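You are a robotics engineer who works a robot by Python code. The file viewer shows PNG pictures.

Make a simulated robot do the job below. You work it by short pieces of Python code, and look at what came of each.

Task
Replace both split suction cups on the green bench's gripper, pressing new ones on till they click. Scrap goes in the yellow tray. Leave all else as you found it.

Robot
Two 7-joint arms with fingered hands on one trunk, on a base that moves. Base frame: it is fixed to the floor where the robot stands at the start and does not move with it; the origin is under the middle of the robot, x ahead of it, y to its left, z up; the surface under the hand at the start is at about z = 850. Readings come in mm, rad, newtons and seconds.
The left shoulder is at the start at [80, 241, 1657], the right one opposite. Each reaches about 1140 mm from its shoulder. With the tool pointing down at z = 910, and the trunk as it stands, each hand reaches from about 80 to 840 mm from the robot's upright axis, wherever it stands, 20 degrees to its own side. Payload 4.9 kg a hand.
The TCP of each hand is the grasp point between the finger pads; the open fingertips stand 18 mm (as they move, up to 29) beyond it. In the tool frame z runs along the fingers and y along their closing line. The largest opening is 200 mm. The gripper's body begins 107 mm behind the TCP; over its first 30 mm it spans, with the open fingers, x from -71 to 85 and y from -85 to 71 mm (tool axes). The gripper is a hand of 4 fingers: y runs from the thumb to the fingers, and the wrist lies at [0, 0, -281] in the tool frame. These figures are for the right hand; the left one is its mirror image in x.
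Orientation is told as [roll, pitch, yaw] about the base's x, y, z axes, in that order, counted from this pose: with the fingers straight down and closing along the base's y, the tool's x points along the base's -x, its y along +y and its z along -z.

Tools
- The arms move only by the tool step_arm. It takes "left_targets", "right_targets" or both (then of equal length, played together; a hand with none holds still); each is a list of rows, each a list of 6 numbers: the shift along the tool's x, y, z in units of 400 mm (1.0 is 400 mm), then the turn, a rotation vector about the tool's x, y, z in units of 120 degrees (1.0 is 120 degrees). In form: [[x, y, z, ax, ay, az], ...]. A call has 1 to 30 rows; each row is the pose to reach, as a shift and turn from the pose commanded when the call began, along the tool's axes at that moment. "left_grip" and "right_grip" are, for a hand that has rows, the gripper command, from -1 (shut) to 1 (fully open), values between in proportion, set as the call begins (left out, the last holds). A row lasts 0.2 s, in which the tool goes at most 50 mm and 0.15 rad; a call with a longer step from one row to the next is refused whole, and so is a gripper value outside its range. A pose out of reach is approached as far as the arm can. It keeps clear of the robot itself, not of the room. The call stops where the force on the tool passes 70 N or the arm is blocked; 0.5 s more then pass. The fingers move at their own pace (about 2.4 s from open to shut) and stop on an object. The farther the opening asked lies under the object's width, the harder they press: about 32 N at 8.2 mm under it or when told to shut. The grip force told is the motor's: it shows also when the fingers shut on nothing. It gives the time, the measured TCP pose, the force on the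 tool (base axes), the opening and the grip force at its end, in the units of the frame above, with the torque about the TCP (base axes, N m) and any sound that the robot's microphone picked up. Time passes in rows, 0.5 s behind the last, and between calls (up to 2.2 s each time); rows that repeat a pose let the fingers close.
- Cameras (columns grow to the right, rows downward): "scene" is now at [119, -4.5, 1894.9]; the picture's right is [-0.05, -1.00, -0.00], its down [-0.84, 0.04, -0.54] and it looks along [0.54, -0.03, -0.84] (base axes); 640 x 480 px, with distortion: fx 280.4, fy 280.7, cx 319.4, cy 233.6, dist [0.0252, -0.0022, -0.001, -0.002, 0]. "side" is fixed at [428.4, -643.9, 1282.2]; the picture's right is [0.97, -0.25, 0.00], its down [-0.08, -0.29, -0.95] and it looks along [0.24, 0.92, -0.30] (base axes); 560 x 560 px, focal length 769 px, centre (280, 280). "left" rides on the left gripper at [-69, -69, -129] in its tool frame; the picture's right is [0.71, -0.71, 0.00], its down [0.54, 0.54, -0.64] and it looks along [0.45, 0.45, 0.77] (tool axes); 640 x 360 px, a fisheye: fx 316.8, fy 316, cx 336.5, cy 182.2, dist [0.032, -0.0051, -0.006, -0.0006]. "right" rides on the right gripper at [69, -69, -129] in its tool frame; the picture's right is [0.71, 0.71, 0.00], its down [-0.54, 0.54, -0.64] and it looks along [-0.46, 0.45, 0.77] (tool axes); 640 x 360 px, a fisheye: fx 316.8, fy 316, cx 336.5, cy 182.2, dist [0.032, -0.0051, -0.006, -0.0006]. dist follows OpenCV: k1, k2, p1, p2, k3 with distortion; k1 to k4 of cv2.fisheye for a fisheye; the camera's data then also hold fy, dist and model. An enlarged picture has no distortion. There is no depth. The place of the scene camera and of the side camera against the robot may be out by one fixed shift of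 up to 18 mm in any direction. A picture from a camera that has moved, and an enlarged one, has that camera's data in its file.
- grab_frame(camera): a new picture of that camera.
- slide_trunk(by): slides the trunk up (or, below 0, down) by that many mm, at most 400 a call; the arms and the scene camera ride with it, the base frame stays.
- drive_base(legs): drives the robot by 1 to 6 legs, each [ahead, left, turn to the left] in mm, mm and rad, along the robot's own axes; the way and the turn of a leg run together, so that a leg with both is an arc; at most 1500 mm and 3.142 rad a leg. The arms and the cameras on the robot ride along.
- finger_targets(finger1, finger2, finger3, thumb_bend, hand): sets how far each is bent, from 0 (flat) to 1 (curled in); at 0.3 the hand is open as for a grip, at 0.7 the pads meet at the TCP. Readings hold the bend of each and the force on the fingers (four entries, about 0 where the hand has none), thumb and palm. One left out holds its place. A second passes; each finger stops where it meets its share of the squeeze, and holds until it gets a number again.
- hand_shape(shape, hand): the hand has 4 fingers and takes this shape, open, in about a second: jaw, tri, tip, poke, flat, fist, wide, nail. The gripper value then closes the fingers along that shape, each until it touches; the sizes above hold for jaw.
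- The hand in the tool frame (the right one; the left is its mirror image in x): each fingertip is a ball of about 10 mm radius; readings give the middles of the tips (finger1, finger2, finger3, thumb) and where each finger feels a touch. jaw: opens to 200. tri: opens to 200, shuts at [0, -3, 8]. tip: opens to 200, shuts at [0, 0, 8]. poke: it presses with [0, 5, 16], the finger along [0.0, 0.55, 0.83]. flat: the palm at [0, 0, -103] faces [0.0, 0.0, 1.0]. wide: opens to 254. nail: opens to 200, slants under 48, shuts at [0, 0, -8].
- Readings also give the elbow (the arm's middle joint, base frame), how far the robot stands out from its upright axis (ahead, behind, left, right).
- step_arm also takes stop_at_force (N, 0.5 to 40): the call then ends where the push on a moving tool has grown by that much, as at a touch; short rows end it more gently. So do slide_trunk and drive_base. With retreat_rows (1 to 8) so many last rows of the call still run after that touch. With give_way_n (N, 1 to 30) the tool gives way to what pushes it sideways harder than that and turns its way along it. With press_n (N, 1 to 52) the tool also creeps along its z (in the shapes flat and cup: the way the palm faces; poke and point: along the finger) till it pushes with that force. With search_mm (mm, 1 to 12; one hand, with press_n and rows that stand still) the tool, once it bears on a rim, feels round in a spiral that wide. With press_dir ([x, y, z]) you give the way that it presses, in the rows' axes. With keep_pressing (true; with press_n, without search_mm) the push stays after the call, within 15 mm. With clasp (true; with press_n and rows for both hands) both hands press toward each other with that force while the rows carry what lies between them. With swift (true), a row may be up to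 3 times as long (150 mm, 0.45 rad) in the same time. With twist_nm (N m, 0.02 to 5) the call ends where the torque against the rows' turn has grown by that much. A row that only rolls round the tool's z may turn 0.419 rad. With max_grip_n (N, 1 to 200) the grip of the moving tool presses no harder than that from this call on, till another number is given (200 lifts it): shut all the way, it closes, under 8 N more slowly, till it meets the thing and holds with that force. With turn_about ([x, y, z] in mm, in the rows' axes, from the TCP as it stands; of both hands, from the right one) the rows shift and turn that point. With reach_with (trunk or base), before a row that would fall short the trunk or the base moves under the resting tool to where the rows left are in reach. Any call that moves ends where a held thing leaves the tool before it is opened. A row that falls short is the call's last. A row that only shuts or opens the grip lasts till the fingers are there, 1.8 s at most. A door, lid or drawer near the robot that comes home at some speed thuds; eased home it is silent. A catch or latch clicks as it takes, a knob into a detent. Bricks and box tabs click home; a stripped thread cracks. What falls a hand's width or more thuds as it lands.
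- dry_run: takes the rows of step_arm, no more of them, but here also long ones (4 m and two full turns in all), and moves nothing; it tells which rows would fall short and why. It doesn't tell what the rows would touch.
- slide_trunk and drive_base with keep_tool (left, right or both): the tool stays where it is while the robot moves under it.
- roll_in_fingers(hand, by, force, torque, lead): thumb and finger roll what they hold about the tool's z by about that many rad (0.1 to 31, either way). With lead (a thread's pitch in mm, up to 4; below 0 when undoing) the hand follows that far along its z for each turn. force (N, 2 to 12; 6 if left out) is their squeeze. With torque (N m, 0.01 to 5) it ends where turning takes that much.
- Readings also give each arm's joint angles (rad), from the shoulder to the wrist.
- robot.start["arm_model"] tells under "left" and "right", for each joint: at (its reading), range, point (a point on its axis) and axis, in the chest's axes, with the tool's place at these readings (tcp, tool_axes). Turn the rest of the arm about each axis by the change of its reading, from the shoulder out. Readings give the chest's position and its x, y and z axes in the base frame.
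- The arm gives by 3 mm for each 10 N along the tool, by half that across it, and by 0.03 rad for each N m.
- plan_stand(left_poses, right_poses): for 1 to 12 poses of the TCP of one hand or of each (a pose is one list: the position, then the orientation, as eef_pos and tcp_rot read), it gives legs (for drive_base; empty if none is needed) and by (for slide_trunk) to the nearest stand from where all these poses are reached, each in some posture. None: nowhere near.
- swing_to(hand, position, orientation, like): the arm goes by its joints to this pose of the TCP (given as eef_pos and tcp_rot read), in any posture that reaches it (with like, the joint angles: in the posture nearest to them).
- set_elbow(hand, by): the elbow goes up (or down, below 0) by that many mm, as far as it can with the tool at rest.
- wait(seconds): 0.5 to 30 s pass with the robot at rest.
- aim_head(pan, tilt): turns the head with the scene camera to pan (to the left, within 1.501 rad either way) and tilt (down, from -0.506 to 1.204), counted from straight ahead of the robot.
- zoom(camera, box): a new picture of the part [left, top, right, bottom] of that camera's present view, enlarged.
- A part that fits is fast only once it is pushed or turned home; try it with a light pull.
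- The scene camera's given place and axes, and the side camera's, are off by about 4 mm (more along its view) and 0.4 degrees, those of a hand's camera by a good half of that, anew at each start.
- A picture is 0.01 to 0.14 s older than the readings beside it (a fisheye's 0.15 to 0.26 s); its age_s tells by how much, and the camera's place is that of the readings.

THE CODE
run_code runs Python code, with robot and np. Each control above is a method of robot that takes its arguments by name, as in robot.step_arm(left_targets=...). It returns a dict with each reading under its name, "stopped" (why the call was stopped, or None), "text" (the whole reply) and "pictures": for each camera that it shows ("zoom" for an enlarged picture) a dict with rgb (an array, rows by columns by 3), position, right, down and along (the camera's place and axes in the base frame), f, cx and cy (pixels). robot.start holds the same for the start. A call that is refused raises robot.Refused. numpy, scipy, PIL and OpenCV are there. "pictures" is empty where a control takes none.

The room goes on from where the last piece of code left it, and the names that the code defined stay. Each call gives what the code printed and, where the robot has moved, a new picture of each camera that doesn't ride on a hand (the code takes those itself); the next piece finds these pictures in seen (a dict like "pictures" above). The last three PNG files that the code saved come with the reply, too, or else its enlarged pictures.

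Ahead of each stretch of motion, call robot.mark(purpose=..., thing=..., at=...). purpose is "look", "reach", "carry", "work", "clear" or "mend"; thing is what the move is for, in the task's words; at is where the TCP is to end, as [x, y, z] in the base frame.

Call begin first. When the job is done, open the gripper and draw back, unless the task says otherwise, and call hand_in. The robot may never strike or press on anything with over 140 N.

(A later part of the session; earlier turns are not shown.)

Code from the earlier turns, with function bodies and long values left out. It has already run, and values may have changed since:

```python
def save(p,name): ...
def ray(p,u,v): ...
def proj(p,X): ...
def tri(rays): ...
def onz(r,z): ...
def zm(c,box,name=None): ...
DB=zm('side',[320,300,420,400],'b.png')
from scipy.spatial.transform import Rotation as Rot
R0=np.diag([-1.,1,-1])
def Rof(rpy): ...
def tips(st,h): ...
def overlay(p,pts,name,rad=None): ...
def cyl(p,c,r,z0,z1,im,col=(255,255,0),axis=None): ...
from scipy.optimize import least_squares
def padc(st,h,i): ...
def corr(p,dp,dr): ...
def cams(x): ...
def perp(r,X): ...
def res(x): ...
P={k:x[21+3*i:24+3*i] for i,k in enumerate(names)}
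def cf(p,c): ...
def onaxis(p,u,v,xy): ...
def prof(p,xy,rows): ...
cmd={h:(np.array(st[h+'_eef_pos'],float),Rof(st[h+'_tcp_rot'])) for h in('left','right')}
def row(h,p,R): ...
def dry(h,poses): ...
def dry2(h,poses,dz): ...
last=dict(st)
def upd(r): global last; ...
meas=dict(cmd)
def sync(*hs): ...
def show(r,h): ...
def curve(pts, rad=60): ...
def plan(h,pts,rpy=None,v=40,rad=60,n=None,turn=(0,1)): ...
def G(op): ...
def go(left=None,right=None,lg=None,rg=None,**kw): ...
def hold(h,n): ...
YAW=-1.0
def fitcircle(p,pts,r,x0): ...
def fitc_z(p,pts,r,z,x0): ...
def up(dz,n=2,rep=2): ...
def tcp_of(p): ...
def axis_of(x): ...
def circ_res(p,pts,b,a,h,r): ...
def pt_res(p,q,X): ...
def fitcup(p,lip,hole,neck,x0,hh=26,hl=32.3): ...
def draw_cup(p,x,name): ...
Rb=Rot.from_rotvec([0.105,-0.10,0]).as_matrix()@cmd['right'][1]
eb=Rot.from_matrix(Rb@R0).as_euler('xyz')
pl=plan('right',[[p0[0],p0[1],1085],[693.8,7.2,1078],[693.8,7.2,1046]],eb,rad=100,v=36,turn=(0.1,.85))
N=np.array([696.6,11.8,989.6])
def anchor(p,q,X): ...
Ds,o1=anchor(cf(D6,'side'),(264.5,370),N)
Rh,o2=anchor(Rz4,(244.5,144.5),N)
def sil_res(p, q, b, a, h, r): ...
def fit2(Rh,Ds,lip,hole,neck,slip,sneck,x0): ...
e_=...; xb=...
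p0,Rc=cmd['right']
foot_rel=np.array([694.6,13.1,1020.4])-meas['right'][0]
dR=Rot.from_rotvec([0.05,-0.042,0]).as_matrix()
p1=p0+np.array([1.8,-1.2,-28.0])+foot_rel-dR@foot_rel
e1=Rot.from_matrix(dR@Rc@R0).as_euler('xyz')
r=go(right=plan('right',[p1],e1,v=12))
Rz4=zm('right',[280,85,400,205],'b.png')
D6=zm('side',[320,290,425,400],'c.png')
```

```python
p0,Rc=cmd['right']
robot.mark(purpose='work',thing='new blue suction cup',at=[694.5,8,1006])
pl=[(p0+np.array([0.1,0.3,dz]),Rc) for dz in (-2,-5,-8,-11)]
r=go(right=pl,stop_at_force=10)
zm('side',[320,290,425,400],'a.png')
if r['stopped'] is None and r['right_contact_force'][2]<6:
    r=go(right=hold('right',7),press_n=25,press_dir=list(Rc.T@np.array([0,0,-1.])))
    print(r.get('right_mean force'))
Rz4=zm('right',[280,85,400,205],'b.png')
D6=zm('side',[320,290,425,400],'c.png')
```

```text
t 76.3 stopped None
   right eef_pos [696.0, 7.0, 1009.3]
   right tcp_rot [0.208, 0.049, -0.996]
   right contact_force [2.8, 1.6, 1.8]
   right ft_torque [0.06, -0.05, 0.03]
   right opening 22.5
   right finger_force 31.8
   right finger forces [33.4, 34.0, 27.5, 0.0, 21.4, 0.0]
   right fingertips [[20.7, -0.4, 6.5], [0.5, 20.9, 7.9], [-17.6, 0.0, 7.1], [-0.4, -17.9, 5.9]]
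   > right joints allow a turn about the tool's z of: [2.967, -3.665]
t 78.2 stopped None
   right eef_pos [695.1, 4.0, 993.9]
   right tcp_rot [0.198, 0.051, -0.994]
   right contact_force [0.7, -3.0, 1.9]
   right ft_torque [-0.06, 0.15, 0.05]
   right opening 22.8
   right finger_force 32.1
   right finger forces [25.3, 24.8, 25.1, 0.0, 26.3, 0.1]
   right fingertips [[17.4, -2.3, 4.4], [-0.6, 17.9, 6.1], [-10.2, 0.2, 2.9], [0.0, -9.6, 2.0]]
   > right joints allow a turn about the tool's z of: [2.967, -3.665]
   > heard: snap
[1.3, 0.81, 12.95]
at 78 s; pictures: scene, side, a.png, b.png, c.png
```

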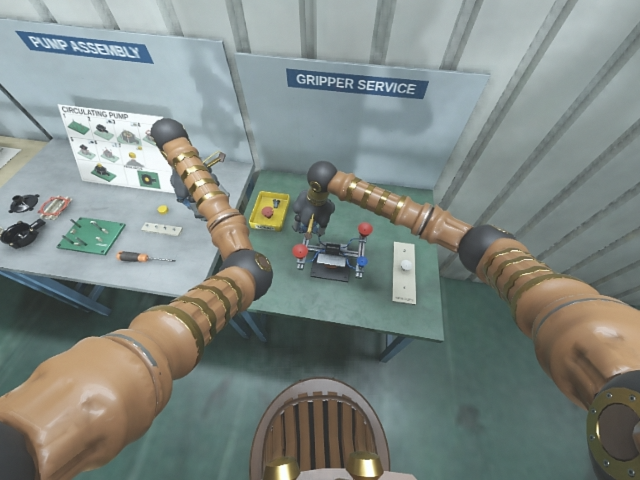

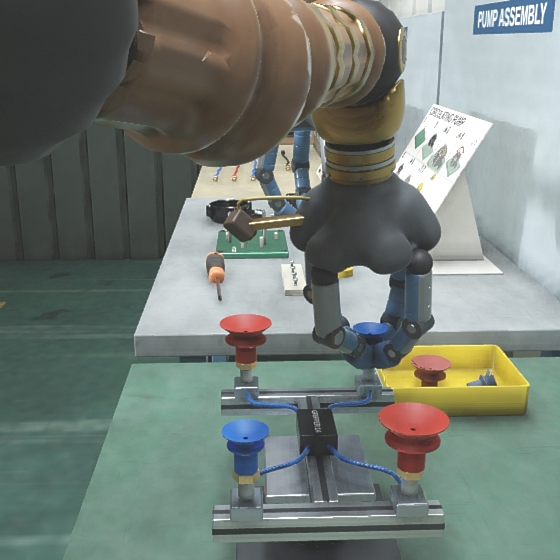

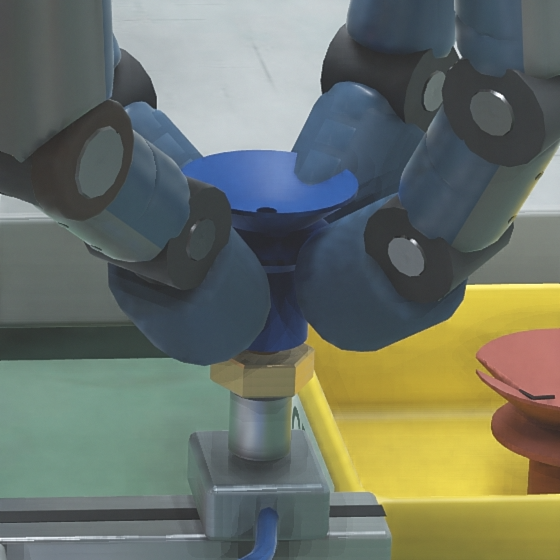

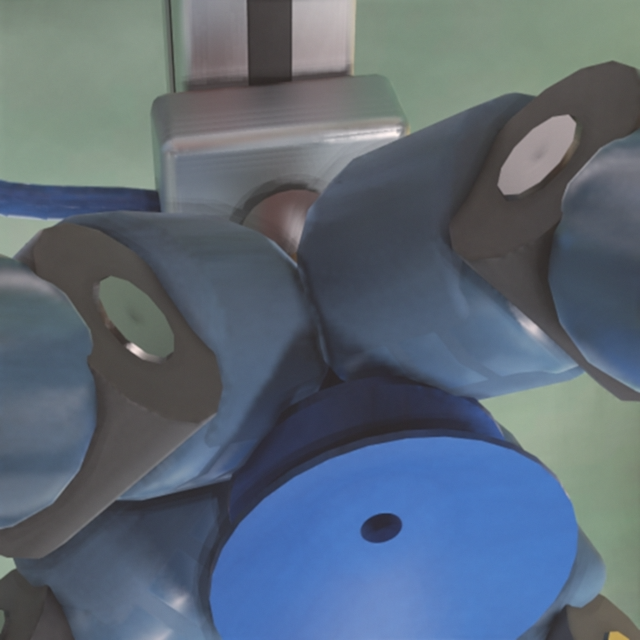

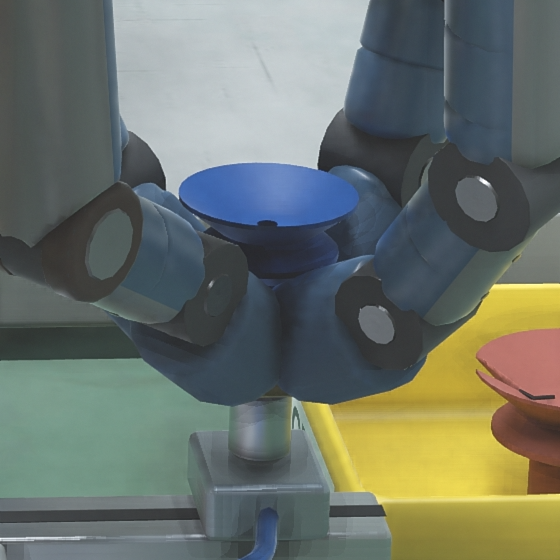

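```python
Dc=cf(D6,'side')
print('lip',(onaxis(Dc,179.5,193,P['oB'])+onaxis(Dc,358.5,198,P['oB']))/2,'hole',onaxis(Dc,267,224,P['oB']),'old hole',onaxis(cf(DB,'side'),280.5,189,P['oB']))
print(last.get('right_touch'))
Rm=meas['right'][1]
for t in last['right_touch']:
    if t is not None and not isinstance(t,str): print(meas['right'][0]+Rm@np.array(t))
print(tips(last,'right'))
```

```text
lip [ 696.508   11.384 1009.676] hole [ 696.543   11.81  1003.683] old hole [ 696.666   11.761 1003.948]
[[11.3, 1.3, 4.0], [0.6, 14.5, 1.5], [-4.7, 1.9, 2.2], [2.2, -4.5, 2.7]]
[690.572  14.74  990.815]
[706.976  12.357 995.31 ]
[699.534   1.394 991.879]
[690.551   3.876 990.484]
[[684.326  18.012 990.027]
 [711.075  13.828 991.413]
 [701.22   -4.001 990.58 ]
 [687.433  -0.754 990.056]]
at 78 s; pictures: none, as the robot has not moved
```

```python
robot.mark(purpose='work',thing='new blue suction cup (light pull)',at=[695,4,996])
r=up(2.5,2,2)
fz=r['right_mean force'][2]
if fz>-3 and 'pop' not in r['text']:
    r=up(min((fz+4.2)/2.2,3),2,2)
D6=zm('side',[320,290,425,400],'c.png')
```

```text
t 79.1 stopped None
   right eef_pos [695.2, 4.2, 994.1]
   right tcp_rot [0.197, 0.053, -0.995]
   right contact_force [0.2, -5.2, -4.7]
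   right ft_torque [-0.07, 0.13, 0.06]
   right opening 22.8
   right finger_force 32.0
   right finger forces [24.7, 24.7, 24.4, 0.0, 27.5, 0.1]
   right fingertips [[17.4, -2.3, 4.4], [-0.6, 17.9, 6.1], [-10.2, 0.2, 2.9], [0.0, -9.6, 2.0]]
   > right joints allow a turn about the tool's z of: [2.967, -3.665]
mean [-0.88, -4.24, -3.0]
at 79 s; pictures: scene, side, c.png
```

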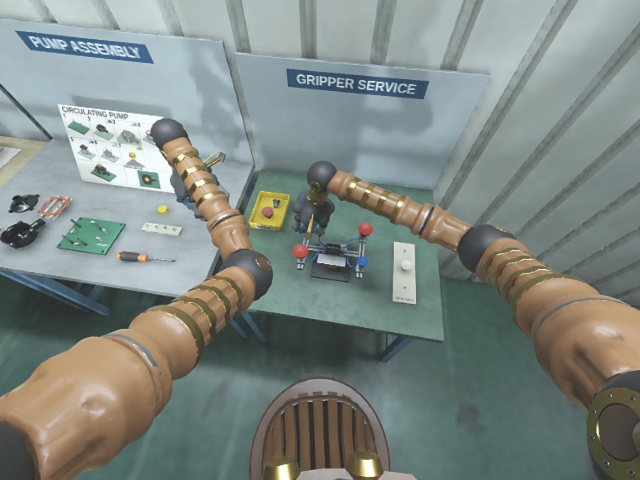

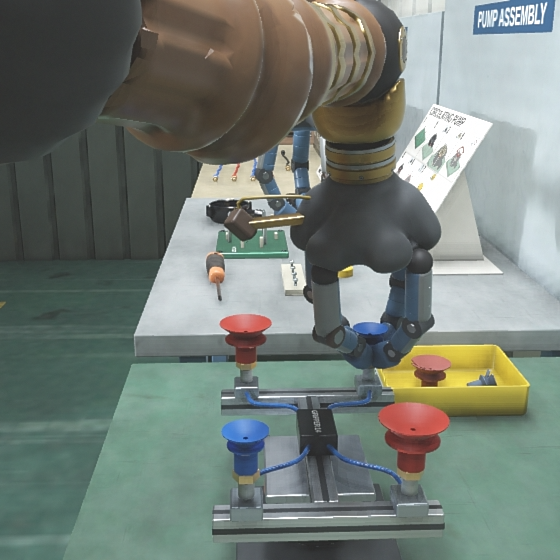

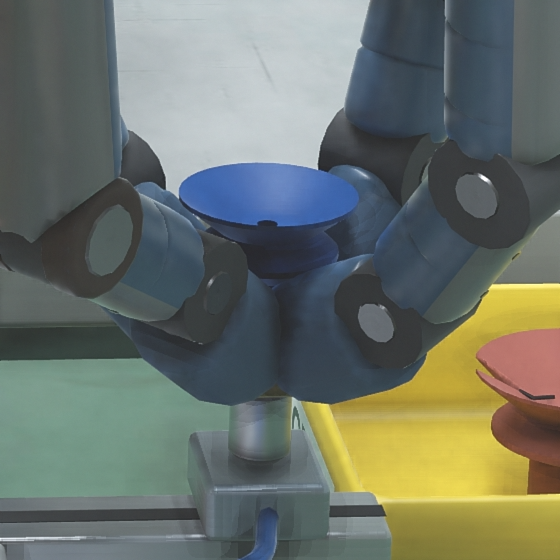

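```python
robot.mark(purpose='clear',thing='new blue suction cup',at=[580,-300,1130])
p0,Rc=cmd['right']
r=go(right=[(p0+np.array([0,0,-1.5]),Rc)]*5,rg=72)
sync('right')
if r['right_opening']>66 and r['stopped'] is None:
    p0=cmd['right'][0]
    pl=plan('right',[[p0[0],p0[1]+3,1120],[580,-300,1130]],[0,0,YAW],rad=70,v=38,turn=(0.12,0.9))
    r=go(right=pl,left=hold('left',len(pl)),rg=200,lg=200)
    F1=zm('scene',[240,180,430,315],'a.png')
    F2=zm('side',[200,290,545,560],'b.png')
    F3=zm('side',[210,300,400,410],'c.png')
```

```text
t 80.5 stopped None
   right eef_pos [694.7, 6.9, 992.7]
   right tcp_rot [0.205, 0.049, -0.994]
   right contact_force [0.0, 0.8, -0.3]
   right ft_torque [-0.01, -0.04, -0.02]
   right opening 72.0
   right finger_force 0.1
   right finger forces [0.0, 0.1, 0.1, 0.0, 0.0, 0.0]
   right fingertips [[45.2, -0.1, 8.1], [-0.1, 45.0, 7.6], [-45.3, 0.7, 7.7], [-0.2, -46.3, 8.4]]
   > right joints allow a turn about the tool's z of: [2.967, -3.665]
t 84.3 stopped None
   left eef_pos [740.4, 338.5, 1061.6]
   left tcp_rot [-0.005, -0.004, 0.004]
   left contact_force [-0.5, -0.6, -0.5]
   left ft_torque [-0.01, 0.0, -0.04]
   left opening 199.8
   left finger_force 0.1
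   left finger forces [0.1, 0.1, 0.0, 0.1, 0.1, 0.0]
   left fingertips [[-109.6, 0.0, 8.4], [-0.7, 109.7, 8.0], [109.5, 0.0, 8.1], [0.0, -111.0, 8.2]]
   > left joints allow a turn about the tool's z of: [4.538, -2.269]
   > right joints allow a turn about the tool's z of: [2.793, -3.491]
t 84.3 stopped None
   right eef_pos [579.8, -301.4, 1131.8]
   right tcp_rot [0.001, 0.002, -0.994]
   right contact_force [-0.2, -0.6, 0.6]
   right ft_torque [0.0, -0.02, -0.02]
   right opening 199.9
   right finger_force 0.0
   right finger forces [0.0, 0.0, 0.0, 0.0, 0.0, 0.0]
   right fingertips [[110.0, -0.3, 7.3], [0.6, 109.3, 8.3], [-109.7, 0.3, 9.2], [-0.1, -110.1, 7.9]]
   > left joints allow a turn about the tool's z of: [4.538, -2.269]
   > right joints allow a turn about the tool's z of: [2.793, -3.491]
at 84 s; pictures: scene, side, a.png, b.png, c.png
```

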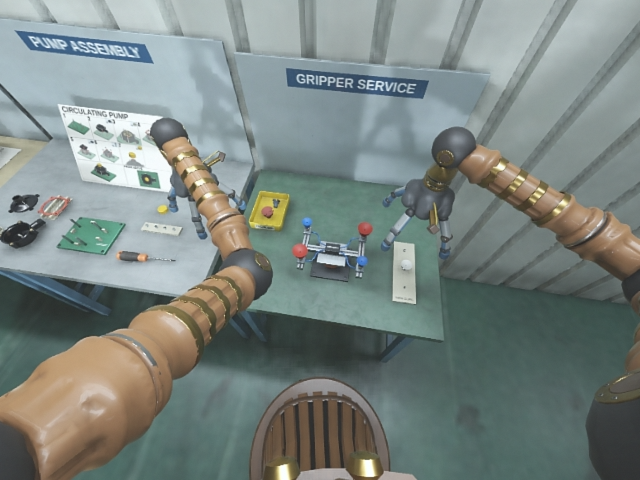

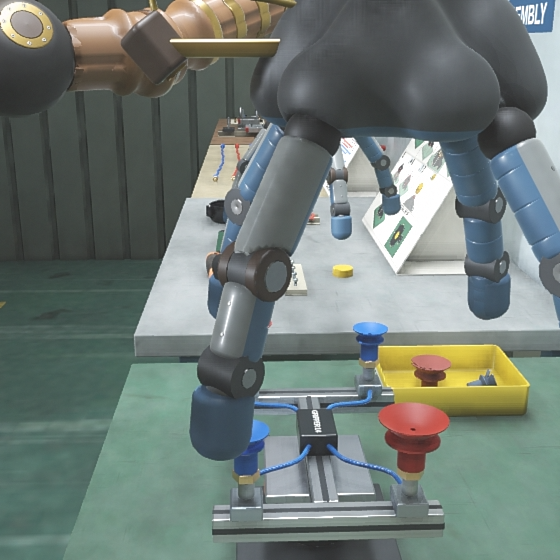

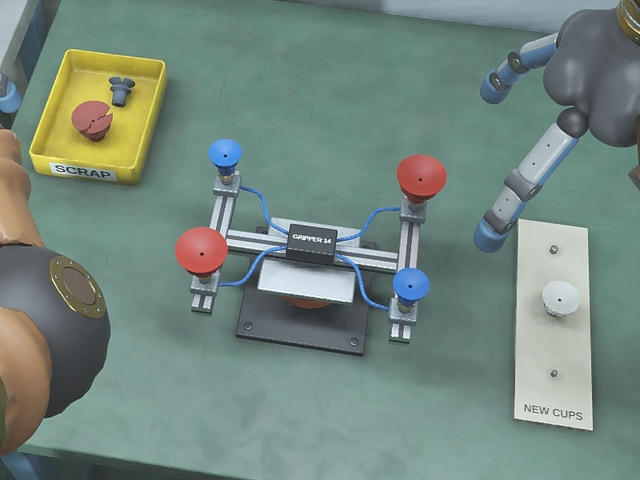

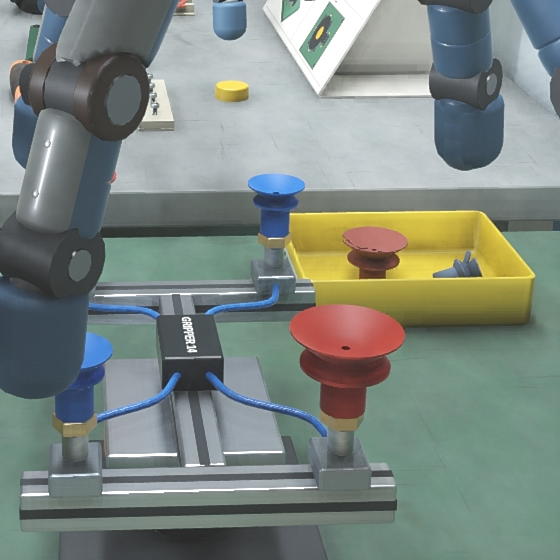

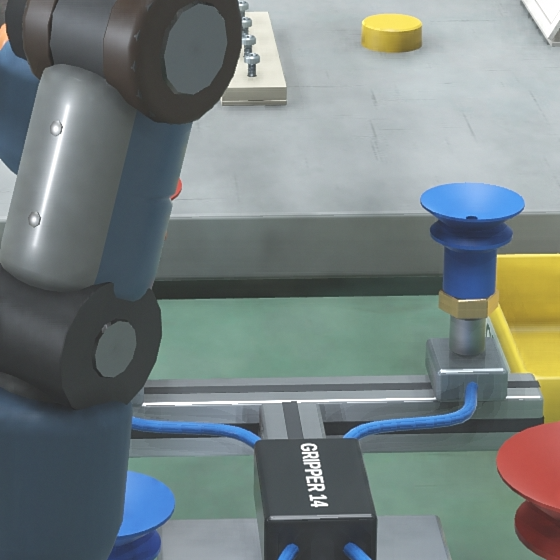

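```python
Dc=cf(F3,'side')
print('blue hole',onaxis(Dc,472,217,P['oB']),'(old one 1003.9)')
print('red lip edge',onaxis(Dc,182,187,P['oR']),'(old lip 1017.3)')
zm('right',[0,0,640,360],'b.png')
zm('scene',[285,210,375,280],'a.png')
```

```text
blue hole [ 696.714   11.742 1004.065] (old one 1003.9)
red lip edge [ 602.723   30.82  1016.566] (old lip 1017.3)
at 84 s; pictures: b.png, a.png
```

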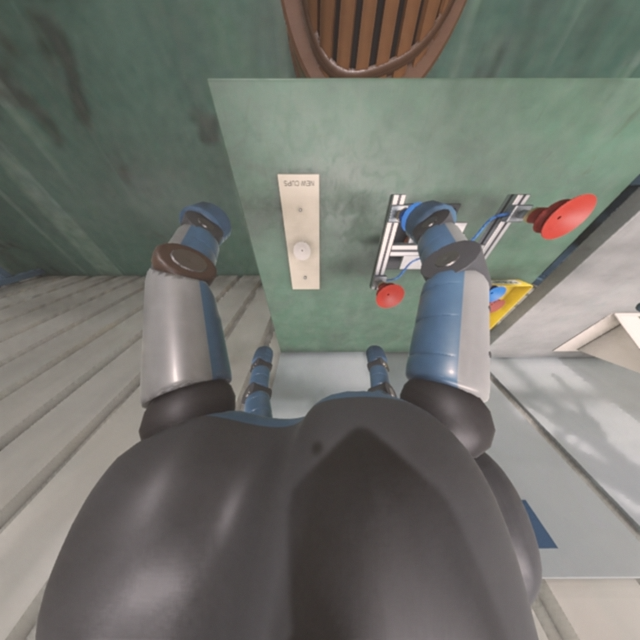

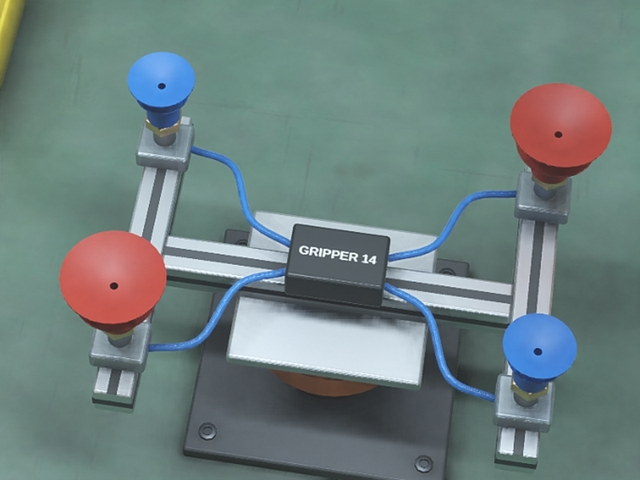

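Request:
hand_in()

```text
Handed in.
```

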